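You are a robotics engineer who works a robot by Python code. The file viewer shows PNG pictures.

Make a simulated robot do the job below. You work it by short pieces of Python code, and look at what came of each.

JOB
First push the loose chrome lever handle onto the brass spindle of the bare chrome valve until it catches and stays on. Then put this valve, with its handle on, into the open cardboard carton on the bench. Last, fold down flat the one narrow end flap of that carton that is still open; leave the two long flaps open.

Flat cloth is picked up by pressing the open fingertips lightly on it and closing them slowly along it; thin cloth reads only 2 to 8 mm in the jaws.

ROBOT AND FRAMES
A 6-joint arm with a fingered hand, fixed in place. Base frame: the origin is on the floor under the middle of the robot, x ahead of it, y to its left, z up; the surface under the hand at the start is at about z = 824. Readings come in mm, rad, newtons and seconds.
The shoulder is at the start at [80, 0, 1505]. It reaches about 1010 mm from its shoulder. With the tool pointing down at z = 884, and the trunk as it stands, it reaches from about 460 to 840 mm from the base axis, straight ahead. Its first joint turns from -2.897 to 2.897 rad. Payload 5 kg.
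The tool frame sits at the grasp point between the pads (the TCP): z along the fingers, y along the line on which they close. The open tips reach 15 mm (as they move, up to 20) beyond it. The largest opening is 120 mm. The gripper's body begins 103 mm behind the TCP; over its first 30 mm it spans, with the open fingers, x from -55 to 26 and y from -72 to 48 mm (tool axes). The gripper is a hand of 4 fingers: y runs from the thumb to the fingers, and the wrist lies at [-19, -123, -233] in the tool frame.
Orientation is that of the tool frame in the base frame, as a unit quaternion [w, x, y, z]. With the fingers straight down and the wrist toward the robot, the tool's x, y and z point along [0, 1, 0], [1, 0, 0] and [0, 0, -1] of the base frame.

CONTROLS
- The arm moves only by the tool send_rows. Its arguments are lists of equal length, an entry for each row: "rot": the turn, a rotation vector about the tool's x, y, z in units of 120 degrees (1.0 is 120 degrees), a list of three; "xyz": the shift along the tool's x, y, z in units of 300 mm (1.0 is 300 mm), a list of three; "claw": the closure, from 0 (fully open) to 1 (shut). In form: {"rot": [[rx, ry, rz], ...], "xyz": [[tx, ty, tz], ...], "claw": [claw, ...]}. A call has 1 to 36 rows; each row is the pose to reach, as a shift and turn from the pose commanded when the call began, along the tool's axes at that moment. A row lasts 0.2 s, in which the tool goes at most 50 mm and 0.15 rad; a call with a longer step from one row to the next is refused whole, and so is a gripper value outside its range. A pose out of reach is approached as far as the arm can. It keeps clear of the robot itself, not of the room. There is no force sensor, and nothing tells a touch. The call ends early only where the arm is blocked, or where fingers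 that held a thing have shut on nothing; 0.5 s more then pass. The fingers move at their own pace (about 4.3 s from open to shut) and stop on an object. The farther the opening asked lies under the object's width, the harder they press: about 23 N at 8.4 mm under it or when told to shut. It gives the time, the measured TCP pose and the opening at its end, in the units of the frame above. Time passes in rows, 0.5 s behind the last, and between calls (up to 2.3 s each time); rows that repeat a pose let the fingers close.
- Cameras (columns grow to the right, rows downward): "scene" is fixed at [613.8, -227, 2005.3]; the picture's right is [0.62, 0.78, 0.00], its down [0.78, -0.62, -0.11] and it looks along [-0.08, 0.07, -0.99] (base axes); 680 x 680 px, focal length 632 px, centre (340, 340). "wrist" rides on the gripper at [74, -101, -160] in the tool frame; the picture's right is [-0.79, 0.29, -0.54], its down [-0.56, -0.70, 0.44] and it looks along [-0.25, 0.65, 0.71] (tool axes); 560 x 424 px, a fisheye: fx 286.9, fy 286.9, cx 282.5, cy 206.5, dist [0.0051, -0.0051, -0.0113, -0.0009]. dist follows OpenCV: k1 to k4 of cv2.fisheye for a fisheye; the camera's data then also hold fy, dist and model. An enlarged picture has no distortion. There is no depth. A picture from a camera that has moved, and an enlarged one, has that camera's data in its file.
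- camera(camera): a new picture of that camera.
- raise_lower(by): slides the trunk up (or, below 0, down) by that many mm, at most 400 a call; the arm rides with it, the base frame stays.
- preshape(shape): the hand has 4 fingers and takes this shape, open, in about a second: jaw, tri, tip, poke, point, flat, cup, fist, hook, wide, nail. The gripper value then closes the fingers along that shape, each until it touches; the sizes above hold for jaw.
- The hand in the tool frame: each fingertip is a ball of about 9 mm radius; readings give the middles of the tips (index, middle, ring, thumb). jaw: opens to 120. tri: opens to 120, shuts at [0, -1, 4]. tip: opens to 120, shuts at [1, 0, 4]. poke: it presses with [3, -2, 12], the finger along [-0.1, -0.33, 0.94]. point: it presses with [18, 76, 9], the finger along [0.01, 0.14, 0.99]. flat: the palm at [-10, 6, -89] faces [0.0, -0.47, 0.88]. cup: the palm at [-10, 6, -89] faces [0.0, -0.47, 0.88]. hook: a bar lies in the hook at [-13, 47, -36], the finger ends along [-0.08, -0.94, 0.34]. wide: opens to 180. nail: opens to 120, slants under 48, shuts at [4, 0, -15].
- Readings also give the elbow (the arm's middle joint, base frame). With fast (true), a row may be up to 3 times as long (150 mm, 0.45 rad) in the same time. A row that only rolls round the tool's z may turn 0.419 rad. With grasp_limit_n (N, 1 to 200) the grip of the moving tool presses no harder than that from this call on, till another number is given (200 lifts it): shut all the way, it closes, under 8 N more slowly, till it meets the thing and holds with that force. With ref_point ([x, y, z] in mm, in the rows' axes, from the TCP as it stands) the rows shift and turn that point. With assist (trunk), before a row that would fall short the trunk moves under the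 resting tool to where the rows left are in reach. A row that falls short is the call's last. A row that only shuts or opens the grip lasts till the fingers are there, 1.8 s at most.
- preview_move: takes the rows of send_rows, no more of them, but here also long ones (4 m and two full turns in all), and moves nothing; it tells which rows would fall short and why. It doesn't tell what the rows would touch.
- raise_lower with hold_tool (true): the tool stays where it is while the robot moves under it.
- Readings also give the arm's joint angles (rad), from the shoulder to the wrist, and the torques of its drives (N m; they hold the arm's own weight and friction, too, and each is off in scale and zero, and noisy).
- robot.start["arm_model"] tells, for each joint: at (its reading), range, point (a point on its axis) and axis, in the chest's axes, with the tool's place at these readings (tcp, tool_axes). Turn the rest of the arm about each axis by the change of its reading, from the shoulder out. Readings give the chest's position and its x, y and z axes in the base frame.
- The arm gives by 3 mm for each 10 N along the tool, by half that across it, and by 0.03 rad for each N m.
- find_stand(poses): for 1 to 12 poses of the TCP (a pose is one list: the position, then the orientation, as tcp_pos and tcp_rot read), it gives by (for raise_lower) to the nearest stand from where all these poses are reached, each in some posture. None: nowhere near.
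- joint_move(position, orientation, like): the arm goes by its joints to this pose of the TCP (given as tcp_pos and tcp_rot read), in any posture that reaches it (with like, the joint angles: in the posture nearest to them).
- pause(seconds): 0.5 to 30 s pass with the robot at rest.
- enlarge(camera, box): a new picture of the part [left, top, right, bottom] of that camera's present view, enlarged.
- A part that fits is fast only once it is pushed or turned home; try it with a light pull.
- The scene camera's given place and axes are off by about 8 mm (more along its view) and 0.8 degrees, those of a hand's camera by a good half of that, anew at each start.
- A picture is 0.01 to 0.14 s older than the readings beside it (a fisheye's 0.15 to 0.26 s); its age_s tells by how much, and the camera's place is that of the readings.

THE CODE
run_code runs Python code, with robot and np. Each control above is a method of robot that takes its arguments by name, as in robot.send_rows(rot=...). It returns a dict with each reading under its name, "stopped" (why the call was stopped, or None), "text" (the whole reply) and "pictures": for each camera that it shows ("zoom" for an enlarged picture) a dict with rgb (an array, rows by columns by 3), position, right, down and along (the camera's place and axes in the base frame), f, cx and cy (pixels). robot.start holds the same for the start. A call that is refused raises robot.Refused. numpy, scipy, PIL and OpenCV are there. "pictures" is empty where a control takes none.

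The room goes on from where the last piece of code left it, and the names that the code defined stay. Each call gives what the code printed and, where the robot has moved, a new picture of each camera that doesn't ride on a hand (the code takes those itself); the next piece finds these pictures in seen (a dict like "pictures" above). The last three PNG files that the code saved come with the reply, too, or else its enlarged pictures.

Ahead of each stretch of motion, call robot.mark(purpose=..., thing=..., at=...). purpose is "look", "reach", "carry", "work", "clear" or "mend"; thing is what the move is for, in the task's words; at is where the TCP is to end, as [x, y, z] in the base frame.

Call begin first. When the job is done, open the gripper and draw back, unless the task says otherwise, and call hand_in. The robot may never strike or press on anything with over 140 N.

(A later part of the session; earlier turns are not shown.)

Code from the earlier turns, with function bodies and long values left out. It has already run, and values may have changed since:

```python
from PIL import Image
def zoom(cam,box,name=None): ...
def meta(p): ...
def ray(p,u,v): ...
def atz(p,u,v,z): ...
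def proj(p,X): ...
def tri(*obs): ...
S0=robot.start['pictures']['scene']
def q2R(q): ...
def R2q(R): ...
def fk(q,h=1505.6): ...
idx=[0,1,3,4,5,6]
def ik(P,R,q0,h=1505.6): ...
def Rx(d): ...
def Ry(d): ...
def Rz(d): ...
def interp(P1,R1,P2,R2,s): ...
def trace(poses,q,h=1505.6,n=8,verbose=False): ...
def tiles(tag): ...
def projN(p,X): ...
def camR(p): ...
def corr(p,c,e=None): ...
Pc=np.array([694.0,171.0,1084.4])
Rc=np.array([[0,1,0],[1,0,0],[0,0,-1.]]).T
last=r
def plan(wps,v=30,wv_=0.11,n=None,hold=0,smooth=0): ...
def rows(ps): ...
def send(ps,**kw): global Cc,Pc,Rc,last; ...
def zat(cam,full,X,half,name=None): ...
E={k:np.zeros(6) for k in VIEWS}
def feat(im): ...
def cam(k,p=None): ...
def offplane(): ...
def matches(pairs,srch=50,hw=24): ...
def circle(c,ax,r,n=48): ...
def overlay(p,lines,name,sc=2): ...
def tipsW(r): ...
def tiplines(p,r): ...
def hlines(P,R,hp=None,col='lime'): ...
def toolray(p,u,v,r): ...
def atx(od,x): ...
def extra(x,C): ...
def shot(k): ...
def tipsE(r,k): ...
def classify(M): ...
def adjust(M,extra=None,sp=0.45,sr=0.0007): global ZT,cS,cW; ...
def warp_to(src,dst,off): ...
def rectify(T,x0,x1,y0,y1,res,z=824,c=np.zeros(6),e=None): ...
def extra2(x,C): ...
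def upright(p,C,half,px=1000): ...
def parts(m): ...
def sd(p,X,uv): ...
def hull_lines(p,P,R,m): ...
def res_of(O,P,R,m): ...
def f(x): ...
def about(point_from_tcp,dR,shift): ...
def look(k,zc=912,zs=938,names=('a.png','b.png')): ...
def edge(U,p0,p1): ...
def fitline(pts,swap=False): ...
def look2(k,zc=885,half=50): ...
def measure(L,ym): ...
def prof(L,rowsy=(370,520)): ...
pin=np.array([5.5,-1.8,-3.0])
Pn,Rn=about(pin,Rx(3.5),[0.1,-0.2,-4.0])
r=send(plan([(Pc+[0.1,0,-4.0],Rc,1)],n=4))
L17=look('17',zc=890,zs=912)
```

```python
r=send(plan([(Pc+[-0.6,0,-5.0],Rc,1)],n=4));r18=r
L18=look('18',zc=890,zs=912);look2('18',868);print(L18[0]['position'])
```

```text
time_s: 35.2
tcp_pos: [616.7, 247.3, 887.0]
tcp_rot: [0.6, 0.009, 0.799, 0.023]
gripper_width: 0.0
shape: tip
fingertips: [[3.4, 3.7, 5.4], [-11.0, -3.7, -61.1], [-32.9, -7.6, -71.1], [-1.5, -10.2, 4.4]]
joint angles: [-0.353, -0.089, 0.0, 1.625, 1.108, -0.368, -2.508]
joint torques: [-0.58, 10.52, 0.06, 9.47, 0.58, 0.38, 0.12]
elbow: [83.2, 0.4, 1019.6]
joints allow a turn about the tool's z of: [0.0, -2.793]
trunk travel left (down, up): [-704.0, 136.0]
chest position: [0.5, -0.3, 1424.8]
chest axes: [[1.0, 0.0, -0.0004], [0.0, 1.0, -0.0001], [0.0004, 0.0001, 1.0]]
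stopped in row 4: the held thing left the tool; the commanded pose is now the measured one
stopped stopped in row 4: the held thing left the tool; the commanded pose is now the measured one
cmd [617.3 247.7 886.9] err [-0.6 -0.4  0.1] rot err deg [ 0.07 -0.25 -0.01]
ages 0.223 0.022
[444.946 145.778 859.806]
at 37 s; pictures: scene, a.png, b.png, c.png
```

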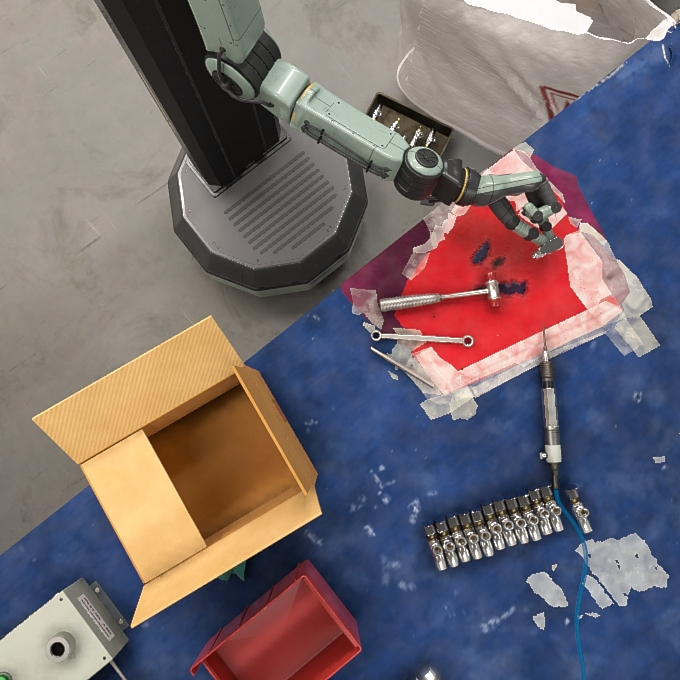

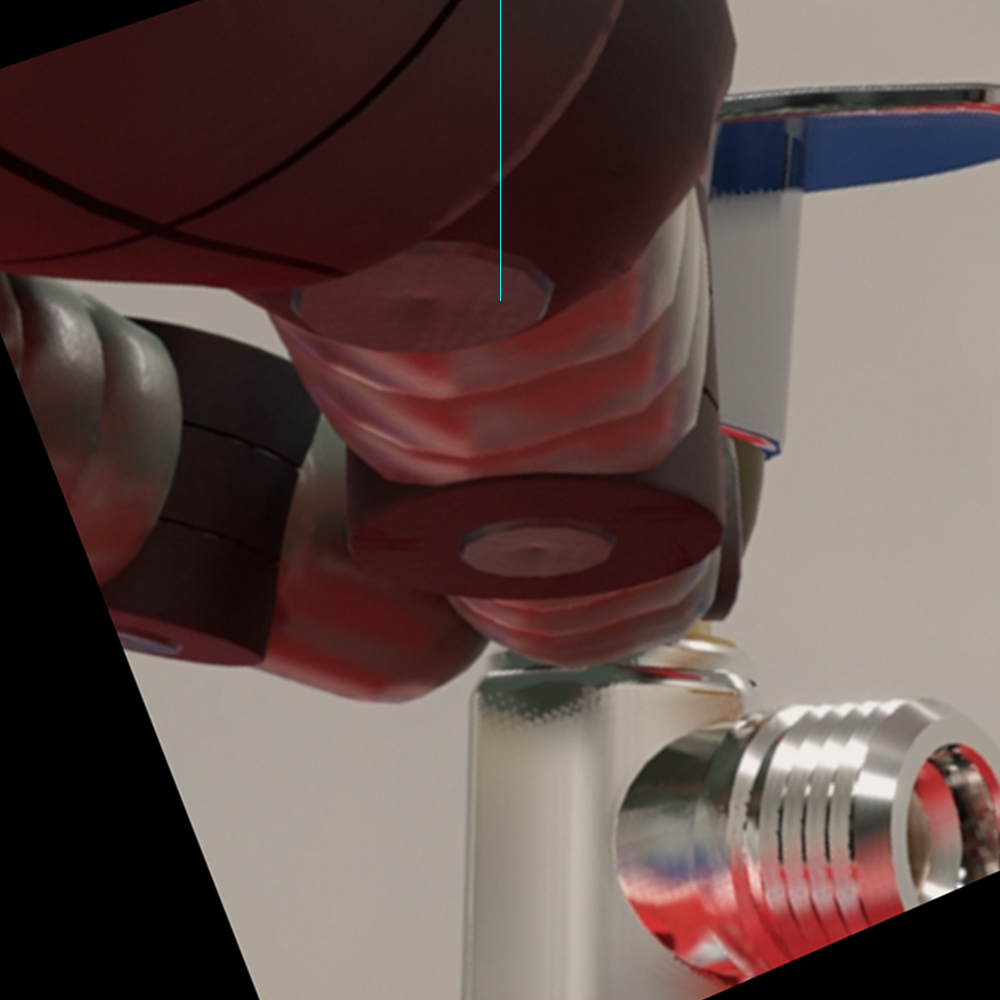

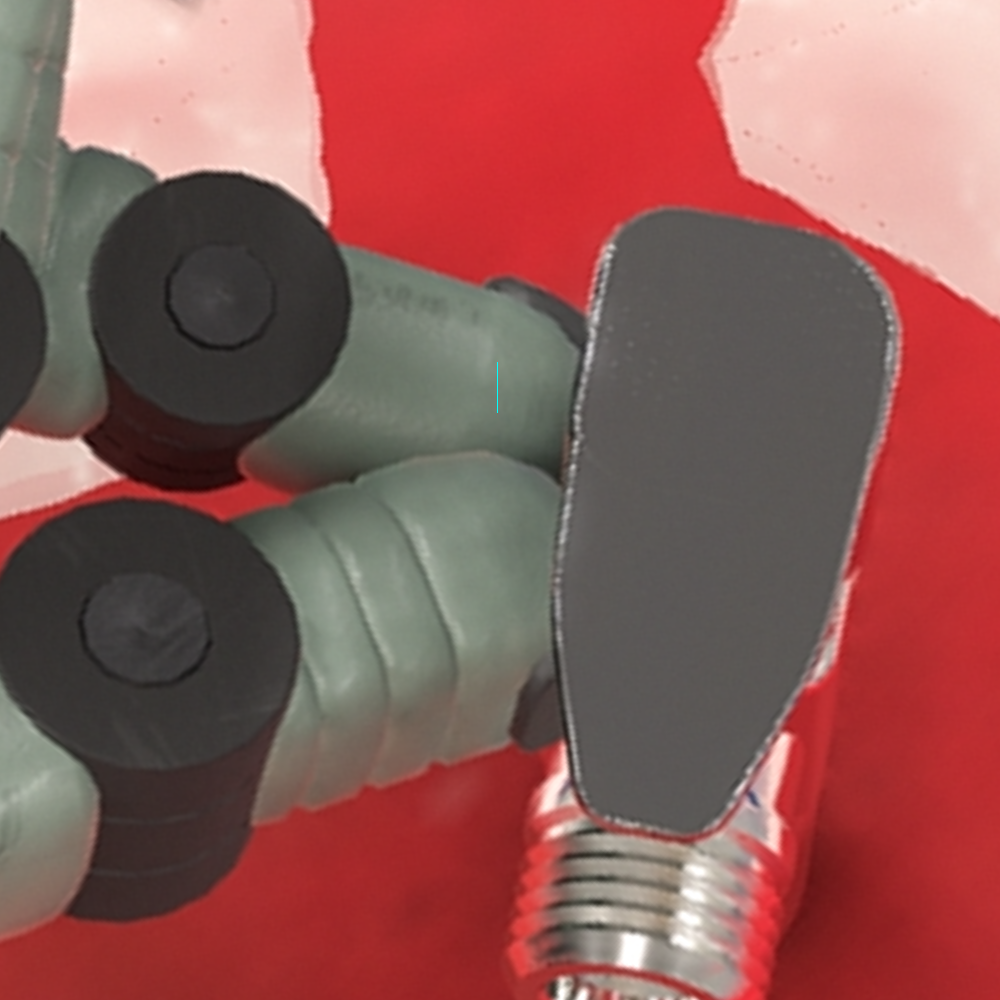

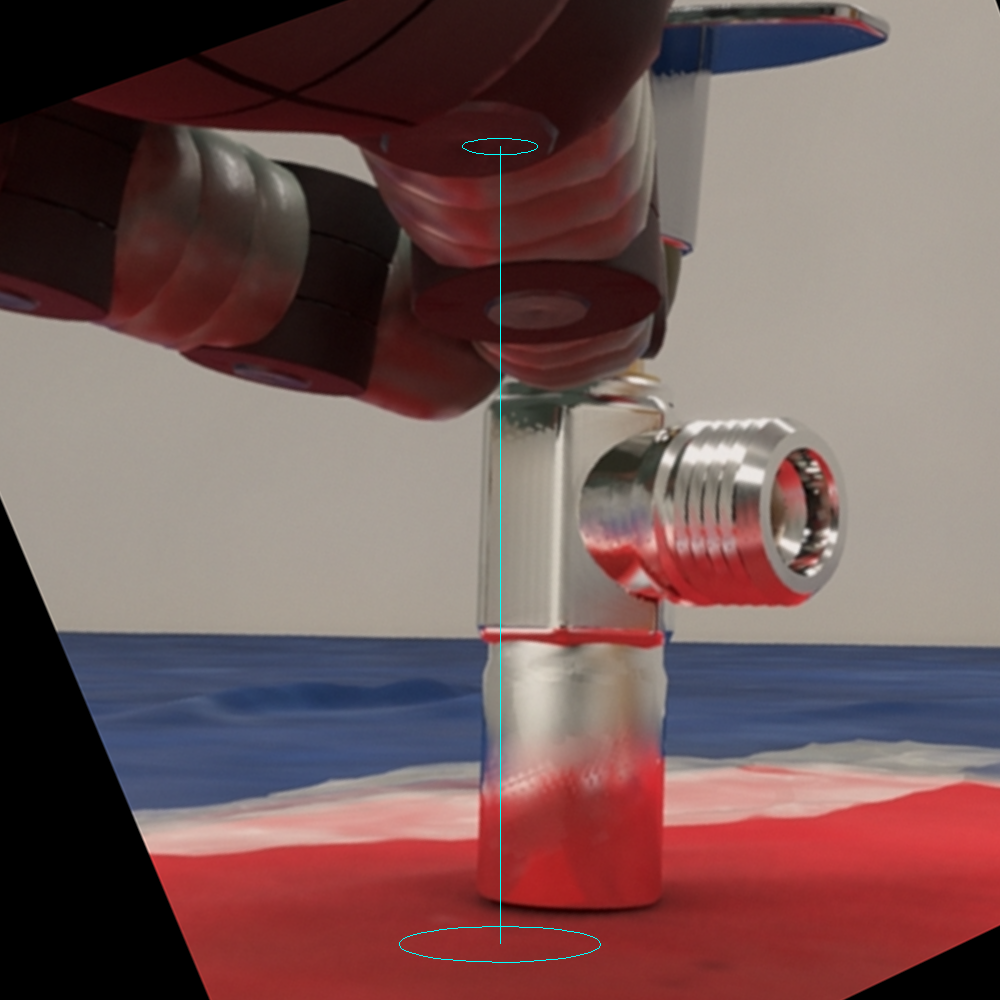

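```python
Pc=np.array([616.9,247.4,887.2]);Rc=q2R(last['tcp_rot'])
def look3(k,C,half=55,zs=912,names=('a.png','b.png')):
    Wk=robot.camera(camera='wrist')['pictures']['wrist'];E.setdefault(k,np.zeros(6))
    D=np.linalg.norm(np.array(C)-Wk['position'])
    wc=zat('wrist',Wk,C,max(40,int(half*1.3*287/D)));U=upright(cam(k,wc),C,half)
    sc=zat('scene',cam('S',S0),[C[0],C[1]-8,zs-10],45);US=upright(cam('S',sc),[C[0],C[1]-10,zs],50)
    for im,n in zip((U,US),names):
        if n: Image.fromarray(im['rgb']).save(n)
    return U,US,wc,sc
L19=look3('19',[637,245,868],50)
```

```text
at 37 s; pictures: a.png, b.png
```

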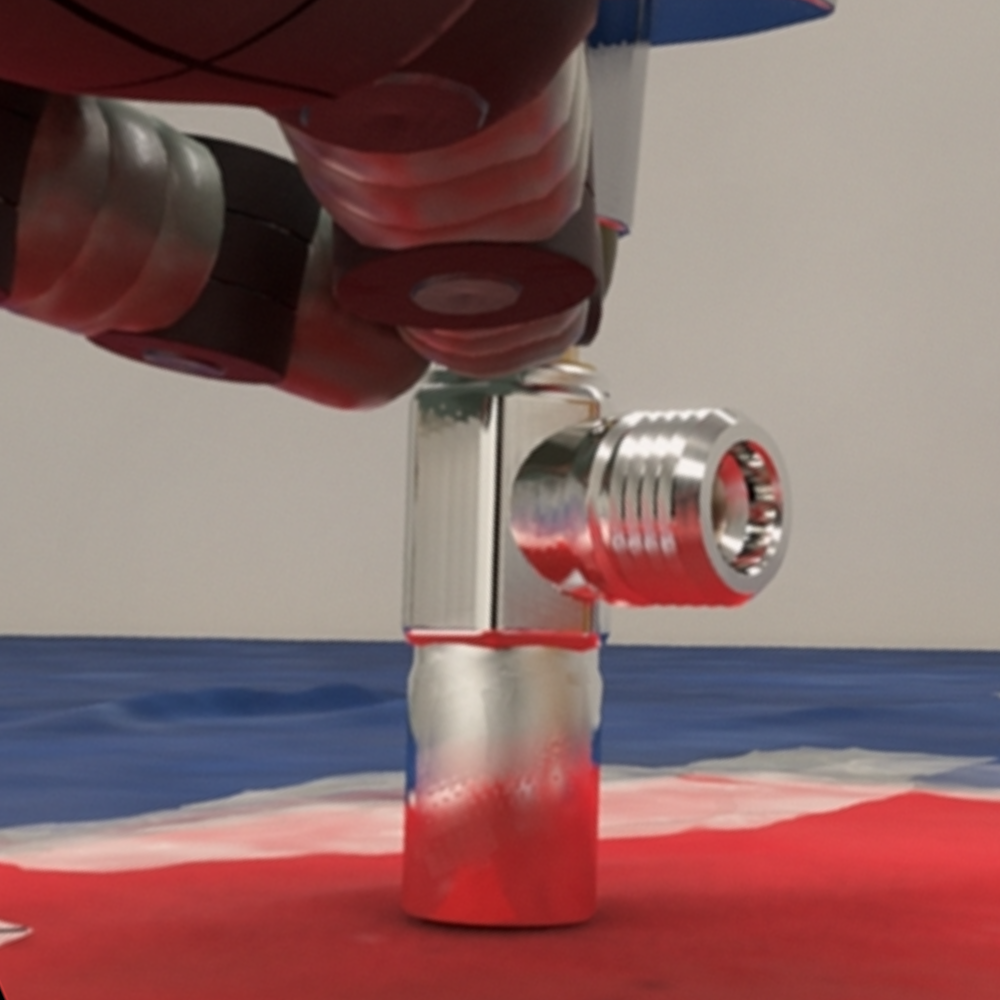

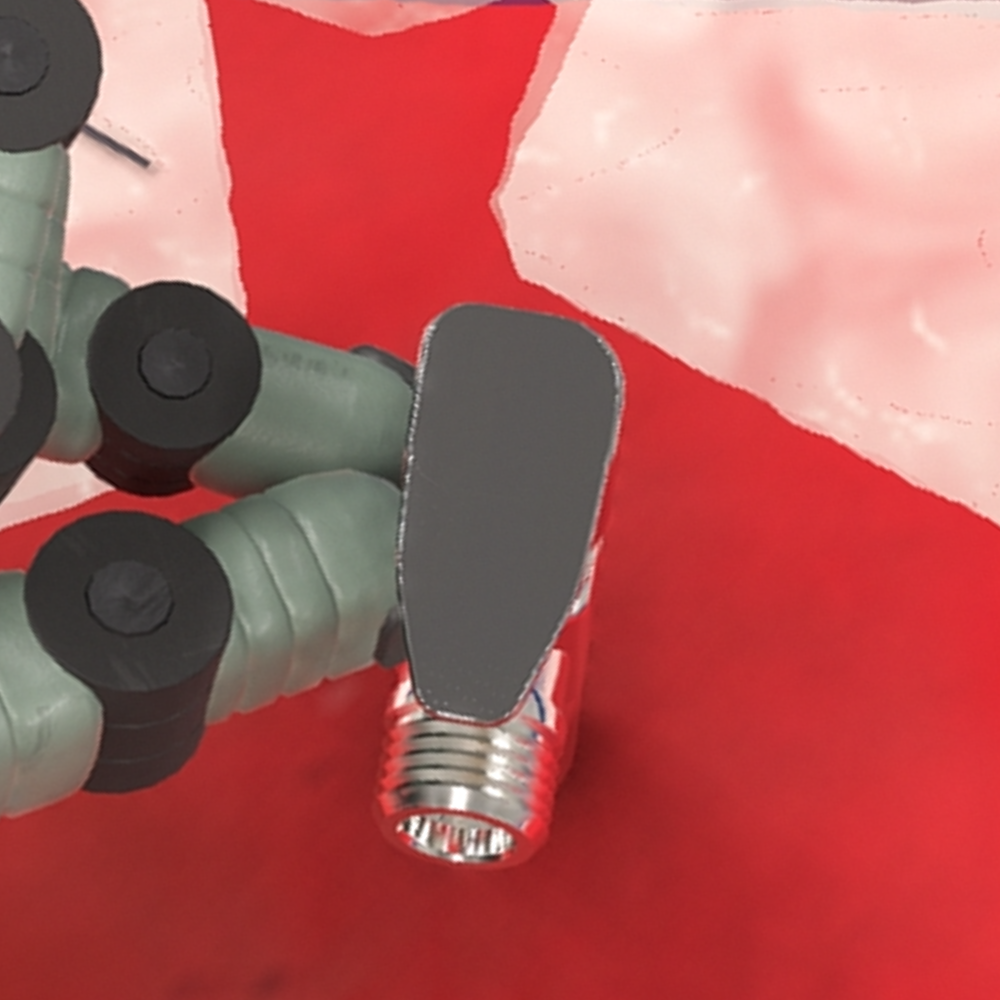

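```python
robot.mark(purpose='mend',thing='chrome lever handle on the spindle: get above it to press it home',at=[609,249,932])
r=send(plan([(Pc+[-13,0,3],Rc,0.97),(Pc+[-20,0,48],Ry(6)@Rc,0.66)],v=9,smooth=1));r20=r
W20=shot('20')
L20=look3('20',[637,245,870],50)
```

```text
time_s: 39.6
tcp_pos: [598.0, 246.2, 934.8]
tcp_rot: [0.556, 0.009, 0.831, 0.022]
gripper_width: 35.6
shape: tip
fingertips: [[-0.1, 28.4, 4.7], [-11.7, -4.4, -56.4], [-33.4, -7.5, -65.0], [0.3, -29.6, 2.6]]
joint angles: [-0.361, -0.12, 0.0, 1.862, 0.653, -0.565, -1.963]
joint torques: [-1.68, 10.59, -0.57, 9.97, 0.69, 1.33, 0.1]
elbow: [68.1, -2.5, 1019.1]
joints allow a turn about the tool's z of: [0.349, -2.269]
trunk travel left (down, up): [-704.0, 136.0]
chest position: [0.0, -0.5, 1424.9]
chest axes: [[1.0, 0.0, 0.0], [0.0, 1.0, 0.0], [0.0, 0.0, 1.0]]
stopped None
cmd [596.9 247.4 935.2] err [ 1.1 -1.2 -0.4] rot err deg [-0.13  0.24  0.09]
at 40 s; pictures: scene, a.png, b.png
```

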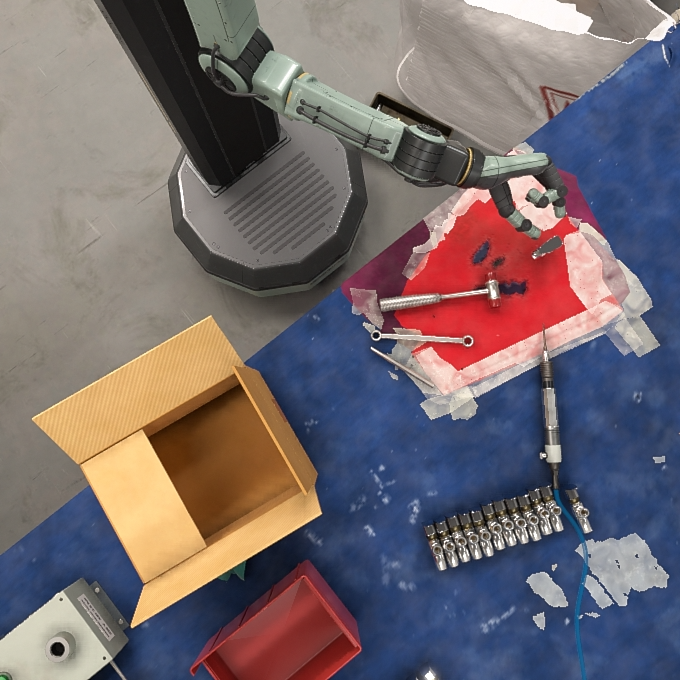

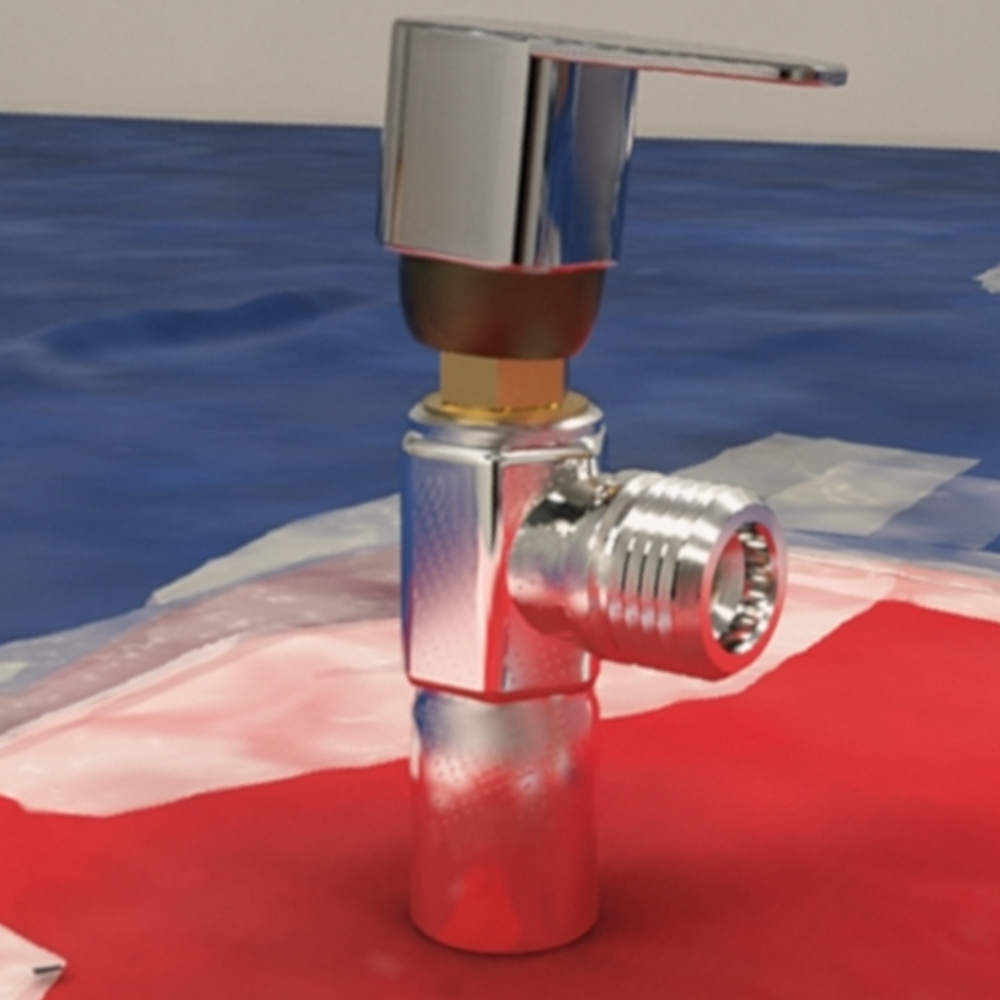

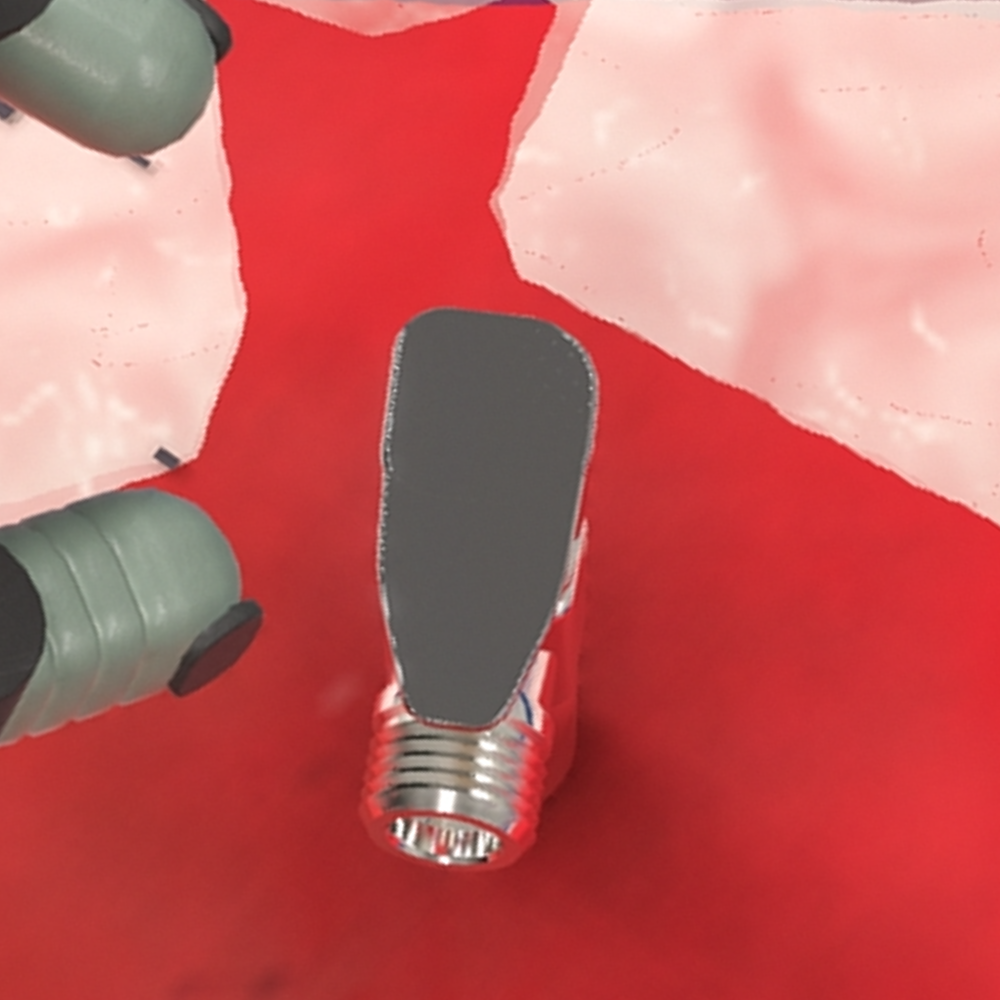

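```python
U,US=L20[:2]
TOP,res=tri((U,518,38),(US,492,405));print(TOP,res)
tipL=tri((U,826,68),(US,455,726));print(tipL, np.degrees(np.arctan2(*(tipL[0]-TOP)[[1,0]])))
print('foot',atz(U,505,916,824.8))
Rd=Rz(-7)@np.array([[0,1,0],[1,0,0],[0,0,-1.]]).T
itip=np.array([0.3,28.6,4.7])
Pp=TOP+[0,0,9+8]-Rd@itip;print(Pp)
trace([(Pc,Rc),([603,248,965],interp(Pc,Rc,Pp,Rd,.55)[1]),(Pp,Rd),(Pp+[29,-3,-30],Rd)],last['joint angles'],1424.8,verbose=False)
ps=plan([([600,248,960],interp(Pc,Rc,Pp,Rd,.4)[1],0.66),(Pp+[0,0,16],interp(Pc,Rc,Pp,Rd,.93)[1],0.66),(Pp,Rd,0.66)],v=12,wv_=0.12,smooth=1)
print(len(ps),robot.preview_move(**rows(ps))['text'])
for P,R,c in ps: print((P+R@itip).round(),(P+R@[0,-29,3]).round(),(P+R@[-42,28,-28]).round(),(P+R@[-15,28,-22]).round())
```

```text
[636.8 243.4 915.6] [0.4, 0.4]
(array([631.3, 210.4, 913.5]), [0.2, 0.2]) -99.46232220802563
foot [638.857 245.297 824.8  ]
[608.377 246.588 937.3  ]
   [-0.6   0.07  0.    1.95 -0.44 -1.05 -0.11] err 0.0 min|j6| 0.53 elbow [ 135.   38. 1021.] wrist [ 401.  222. 1133.]
   [-0.54  0.29  0.    1.77 -0.38 -1.52  0.58] err 0.0 min|j6| 1.12 elbow [ 211.   78. 1046.] wrist [ 484.  242. 1170.]
   [-0.5   0.32  0.    1.63 -0.37 -1.41  0.58] err 0.0 min|j6| 1.41 elbow [ 224.   80. 1051.] wrist [ 513.  239. 1140.]
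19 every row is in reach
fingertips at the last pose, as now bent (base frame): [[636.0, 243.0, 933.0], [603.0, 235.0, 994.0], [596.0, 215.0, 1003.0], [579.0, 250.0, 935.0]]
[601. 276. 935.] [600. 219. 933.] [588. 273. 987.] [583. 274. 960.]
[603. 276. 938.] [598. 219. 934.] [590. 271. 990.] [585. 274. 963.]
[606. 275. 942.] [596. 219. 936.] [595. 269. 995.] [589. 274. 968.]
[609. 275. 947.] [594. 220. 938.] [ 601.  266. 1000.] [593. 273. 974.]
[612. 273. 952.] [591. 221. 941.] [ 606.  262. 1004.] [597. 271. 979.]
[615. 272. 957.] [589. 222. 944.] [ 611.  258. 1008.] [602. 269. 985.]
[618. 270. 961.] [587. 224. 947.] [ 615.  254. 1012.] [606. 267. 990.]
[620. 268. 964.] [585. 226. 948.] [ 619.  249. 1013.] [610. 264. 992.]
[623. 266. 964.] [583. 228. 948.] [ 623.  244. 1012.] [615. 261. 993.]
[626. 263. 963.] [582. 230. 947.] [ 626.  238. 1010.] [619. 258. 992.]
[629. 261. 961.] [580. 233. 947.] [ 629.  233. 1007.] [622. 254. 990.]
[631. 258. 960.] [580. 235. 947.] [ 631.  227. 1003.] [625. 250. 989.]
[633. 255. 958.] [579. 238. 947.] [ 633.  222. 1000.] [628. 246. 987.]
[635. 252. 956.] [579. 241. 947.] [634. 217. 996.] [631. 242. 984.]
[636. 249. 953.] [579. 244. 947.] [634. 212. 991.] [633. 237. 982.]
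[637. 247. 949.] [579. 246. 946.] [634. 207. 985.] [634. 233. 977.]
[637. 245. 942.] [580. 248. 941.] [632. 204. 976.] [634. 230. 969.]
[637. 244. 935.] [580. 250. 936.] [631. 202. 968.] [634. 229. 962.]
[637. 243. 933.] [580. 250. 934.] [631. 201. 965.] [634. 228. 959.]
at 40 s; pictures: scene
```

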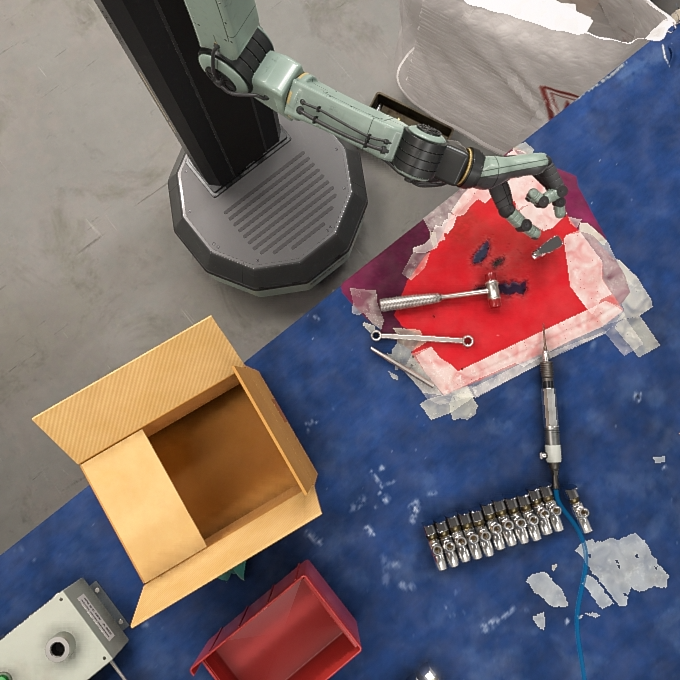

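```python
AX=np.array([636.6,244.6,915.6])
Rd=Rz(-8.5)@np.array([[0,1,0],[1,0,0],[0,0,-1.]]).T
Pp=AX+[0,0,9+6]-Rd@itip
robot.mark(purpose='work',thing='press the chrome lever handle home on the spindle',at=(Pp+[0,0,-13]).round().tolist())
ps=plan([([600,248,955],interp(Pc,Rc,Pp,Rd,.4)[1],0.66),(Pp+[0,0,14],interp(Pc,Rc,Pp,Rd,.93)[1],0.66),(Pp,Rd,0.66)],v=10,wv_=0.12,smooth=1)
r=send(ps);r21=r
W21=shot('21');Image.fromarray(W21['rgb']).resize((1120,848),Image.LANCZOS).save('c.png')
L21=look3('21',[637,245,895],45,names=(None,'b.png'))
overlay(L21[0],tiplines(L21[0],r)+[(np.array([AX,[AX[0],AX[1],824.8]]),'cyan'),(circle(AX,[0,0,1],10.4),'cyan'),(circle([AX[0],AX[1],824.8],[0,0,1],10),'cyan')],'a.png',1);print(tipsW(r))
```

```text
time_s: 43.8
tcp_pos: [607.6, 249.0, 936.4]
tcp_rot: [-0.001, 0.757, 0.654, -0.001]
gripper_width: 39.2
shape: tip
fingertips: [[-0.5, 30.3, 5.2], [-11.7, -4.4, -56.4], [-33.4, -7.5, -65.0], [-0.9, -30.1, 3.4]]
joint angles: [-0.55, 0.293, 0.0, 1.759, -0.394, -1.536, 0.604]
joint torques: [-0.68, 18.56, 0.28, 7.96, -0.85, 0.85, -0.02]
elbow: [211.4, 80.2, 1047.9]
joints allow a turn about the tool's z of: [1.047, -2.618]
trunk travel left (down, up): [-704.0, 136.0]
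chest position: [0.2, -0.3, 1424.9]
chest axes: [[1.0, 0.0, -0.0001], [0.0, 1.0, -0.0002], [0.0001, 0.0002, 1.0]]
stopped None
cmd [608.3 248.5 935.3] err [-0.7  0.5  1.1] rot err deg [0.01 0.16 0.15]
[[ 637.491  244.106  931.115]
 [ 601.707  238.051  992.815]
 [ 595.512  217.03  1001.428]
 [ 577.679  252.481  933.085]]
at 44 s; pictures: scene, c.png, b.png, a.png
```

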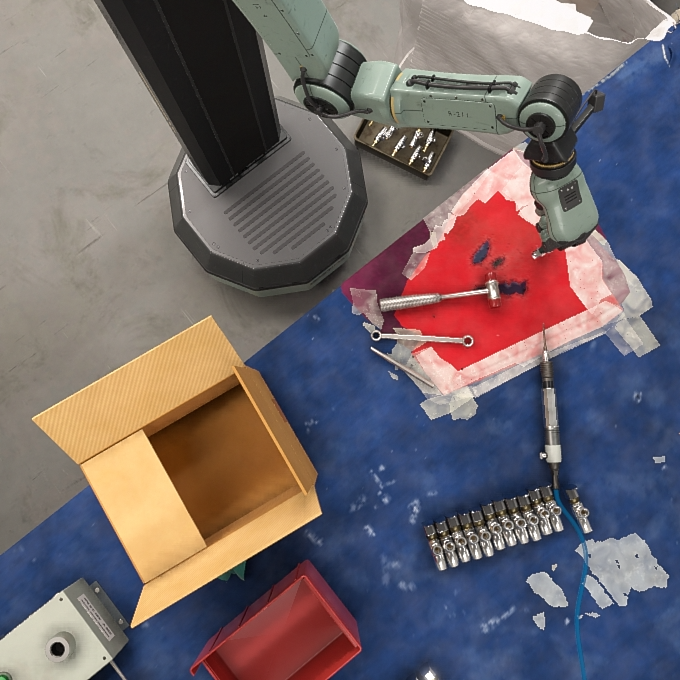

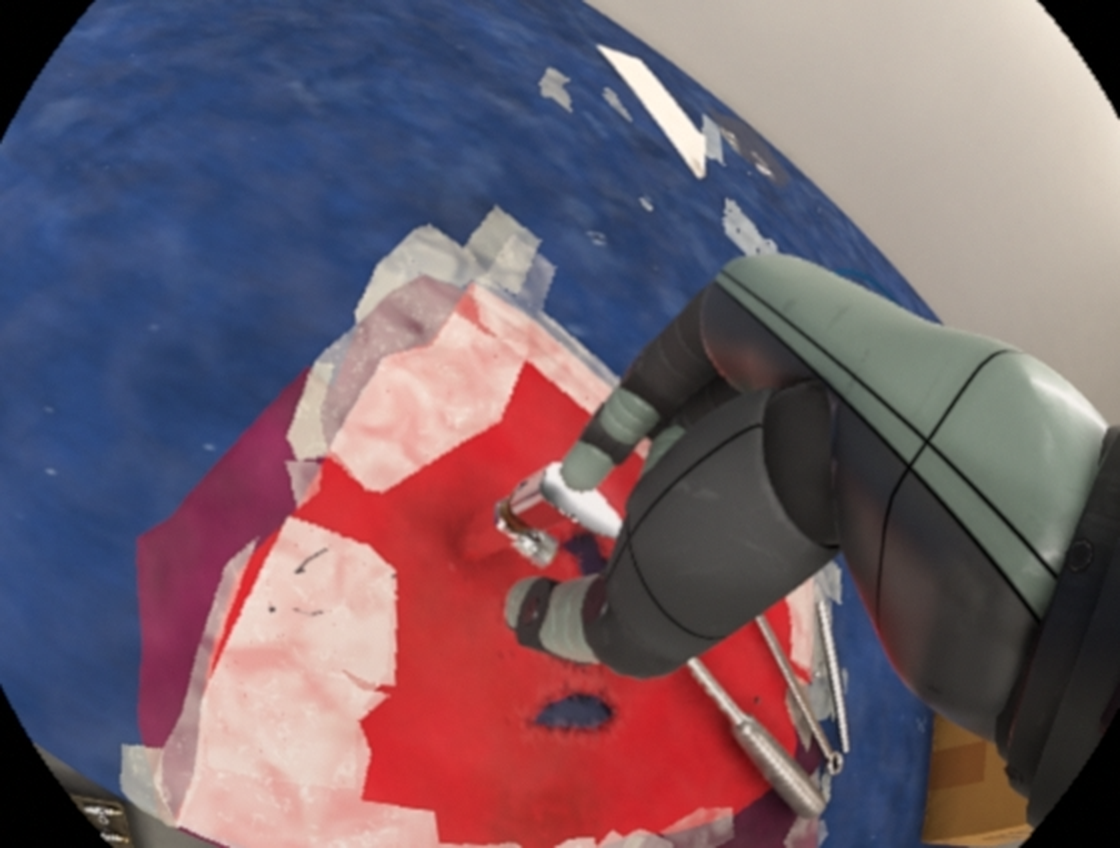

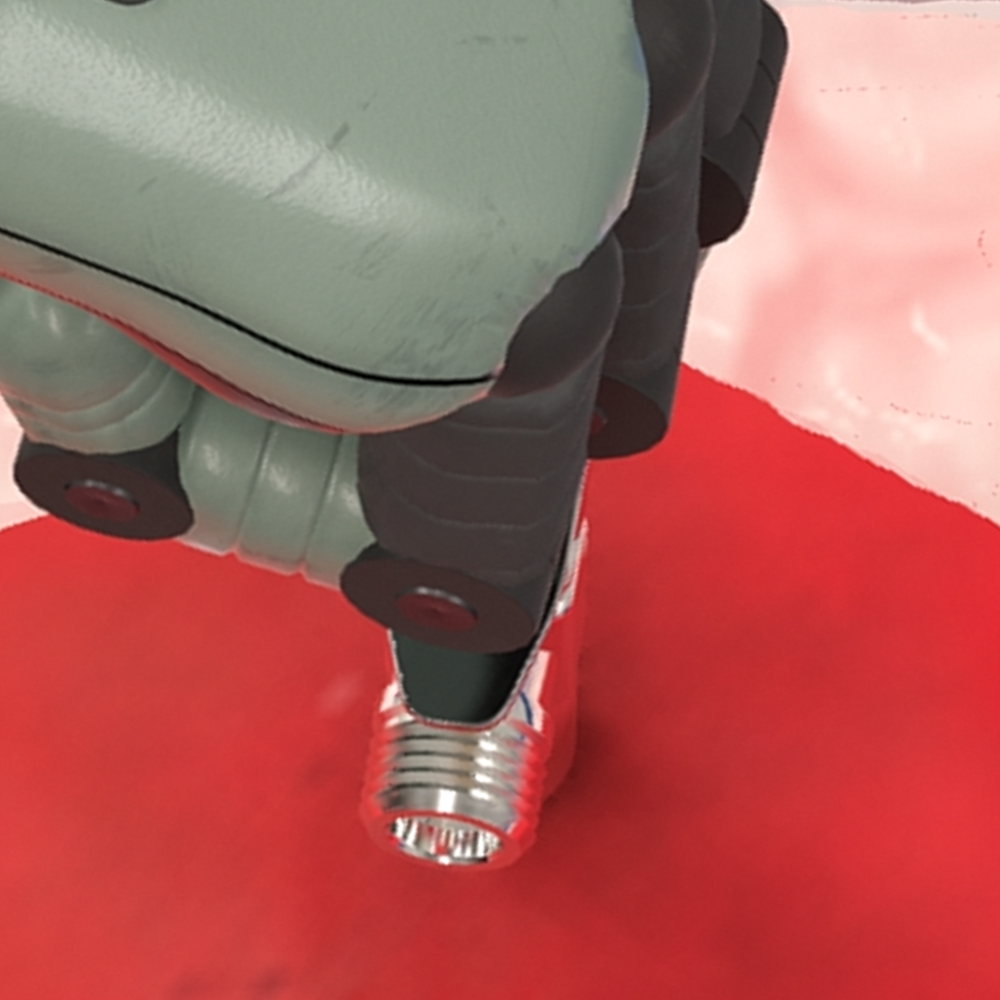

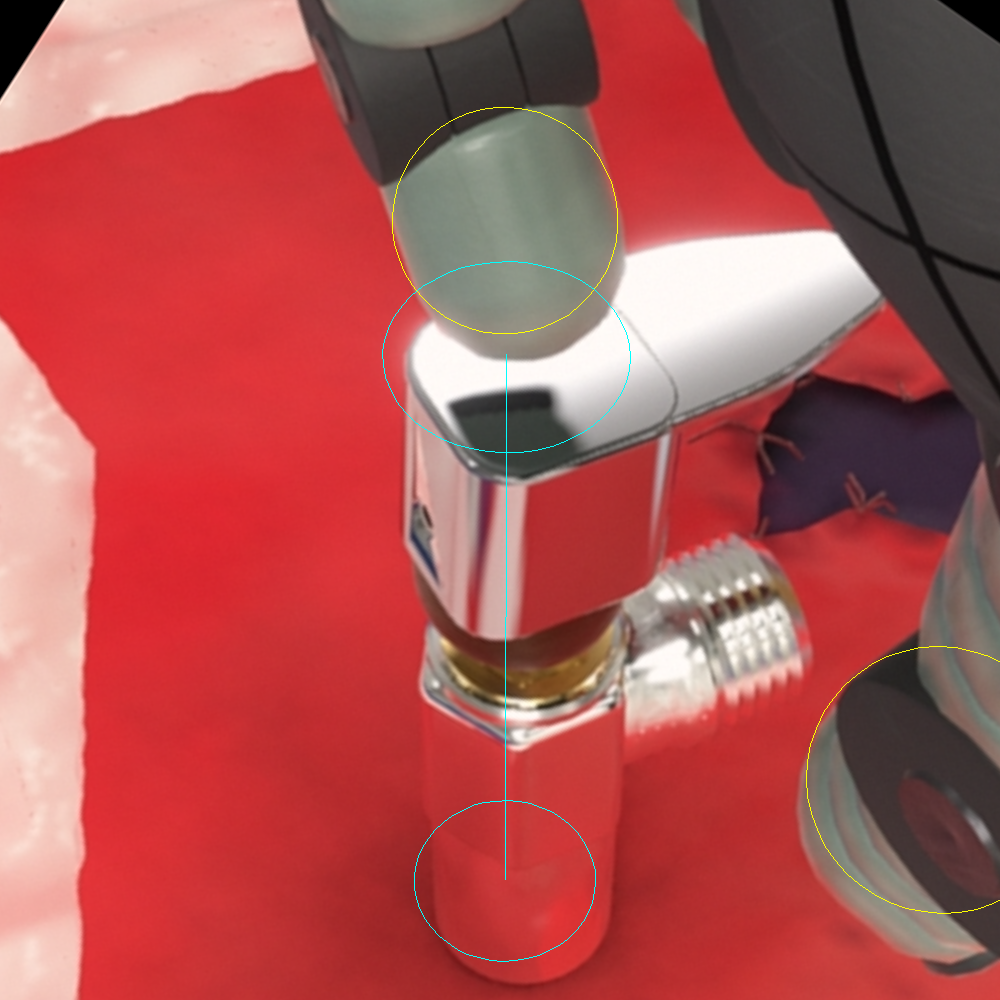

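```python
def jac_force(r,r0):
    q=np.array(r['joint angles']);P,R,_=fk(q);X=P+R@itip;J=[]
    for i in idx:
        q2=q.copy();q2[i]+=1e-4;P2,R2,_=fk(q2);J.append((P2+R2@itip-X)/1e-4/1000)
    dt=(np.array(r['joint torques'])-np.array(r0['joint torques']))[idx];wt=np.array([1,1,1,3,3,3.])
    return np.linalg.lstsq(np.array(J)*wt[:,None],dt*wt,rcond=None)[0].round(1)
r=send(plan([(Pc+[-0.6,0,-15],Rc,0.66)],n=7));r22=r
def look4(k):
    L=look3(k,[637,245,895],45,names=(None,'b.png'))
    overlay(L[0],[(np.array([AX,[AX[0],AX[1],824.8]]),'cyan'),(circle([AX[0],AX[1],824.8],[0,0,1],10),'cyan')],'a.png',1);print(tipsW(last)[0],'force',jac_force(last,r21));return L
L22=look4('22')
```

```text
time_s: 45.3
tcp_pos: [607.9, 250.5, 927.5]
tcp_rot: [0.005, 0.756, 0.654, 0.006]
gripper_width: 40.2
shape: tip
fingertips: [[0.0, 28.7, 4.6], [-11.7, -4.4, -56.4], [-33.4, -7.5, -65.0], [-0.9, -30.1, 3.4]]
joint angles: [-0.553, 0.279, 0.0, 1.744, -0.405, -1.494, 0.62]
joint torques: [-1.59, 10.48, 0.25, 4.17, 0.02, -0.64, -0.09]
elbow: [203.6, 78.6, 1046.9]
joints allow a turn about the tool's z of: [1.047, -3.142]
trunk travel left (down, up): [-704.0, 136.0]
chest position: [-0.8, -0.4, 1423.8]
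chest axes: [[1.0, 0.0, 0.001], [0.0, 1.0, 0.0004], [-0.001, -0.0004, 1.0]]
stopped None
cmd [607.7 248.5 920.3] err [0.2 2.  7.2] rot err deg [ 0.01 -0.9   0.22]
[636.37  246.371 923.343] force [-1.9  0.1 -9.9]
at 45 s; pictures: scene, b.png, a.png
```

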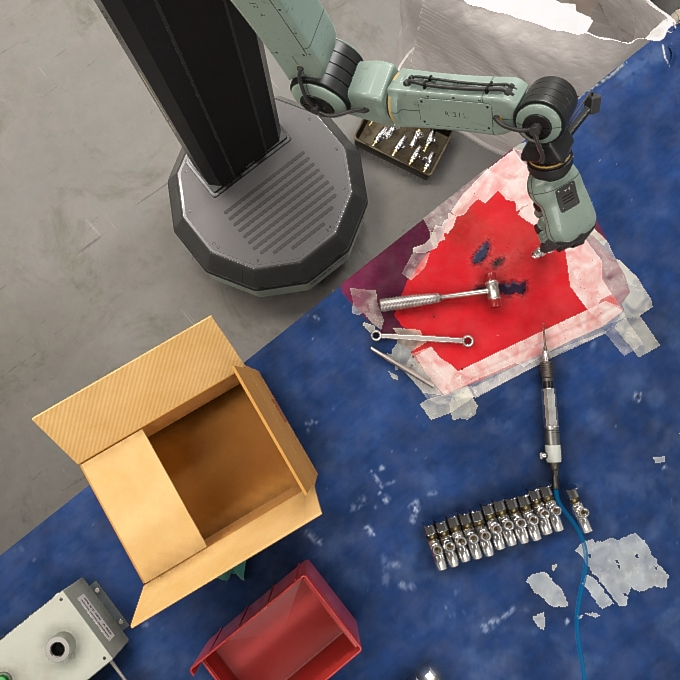

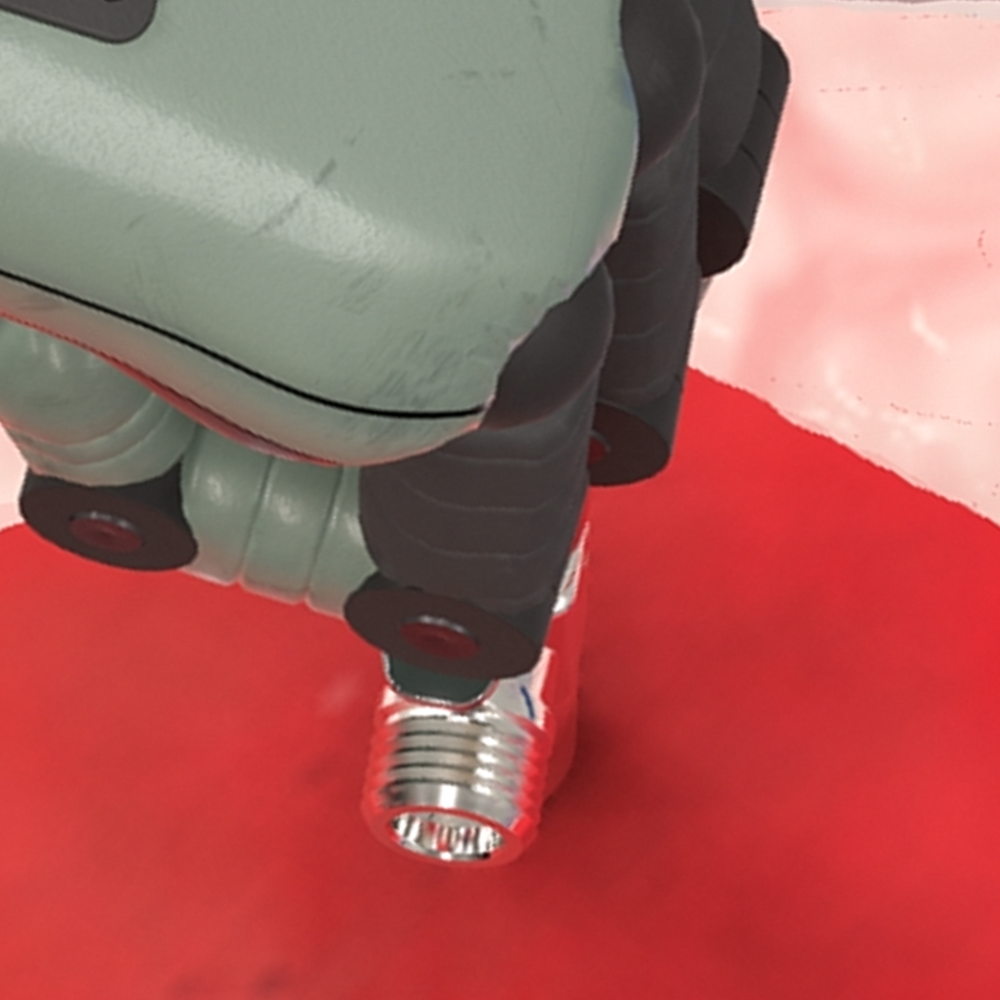

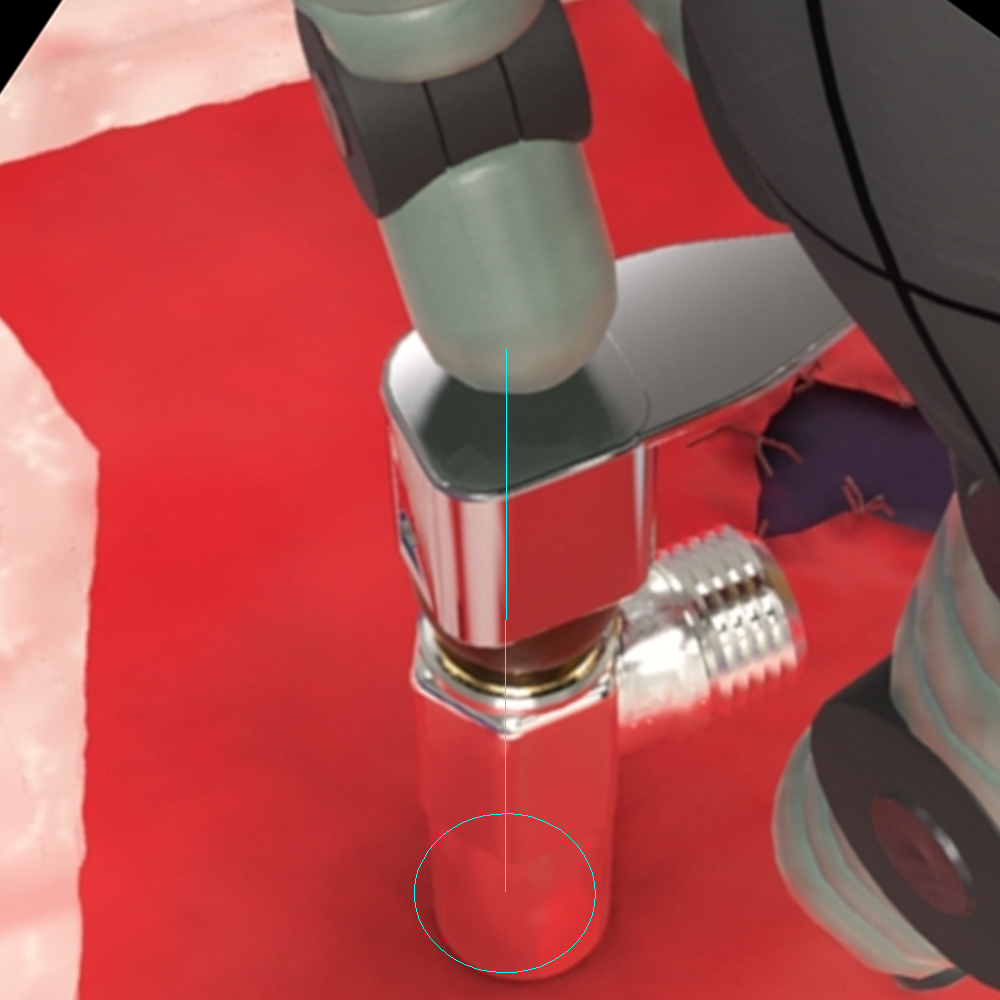

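```python
r=send(plan([(Pc+[0.2,-2.4,-9],Rc,0.66)],n=5));r23=r
L23=look4('23')
```

```text
time_s: 46.7
tcp_pos: [611.0, 247.0, 927.4]
tcp_rot: [0.011, 0.756, 0.654, 0.018]
gripper_width: 39.1
shape: tip
fingertips: [[0.0, 28.7, 4.6], [-11.2, -5.1, -56.1], [-33.4, -7.5, -65.0], [-0.9, -30.1, 3.4]]
joint angles: [-0.55, 0.269, 0.0, 1.747, -0.41, -1.463, 0.625]
joint torques: [-1.3, 1.56, -0.59, -2.44, 0.61, -3.09, -0.33]
elbow: [204.4, 77.1, 1042.5]
joints allow a turn about the tool's z of: [1.222, -3.142]
trunk travel left (down, up): [-704.0, 136.0]
chest position: [-3.2, -1.2, 1425.3]
chest axes: [[1.0, 0.0001, 0.0025], [-0.0001, 1.0, 0.0008], [-0.0025, -0.0008, 1.0]]
stopped None
cmd [607.9 246.1 911.3] err [ 3.1  0.9 16.1] rot err deg [ 0.39 -2.39  0.22]
[639.569 242.897 923.957] force [ -3.5  -1.9 -22.8]
at 47 s; pictures: scene, b.png, a.png
```

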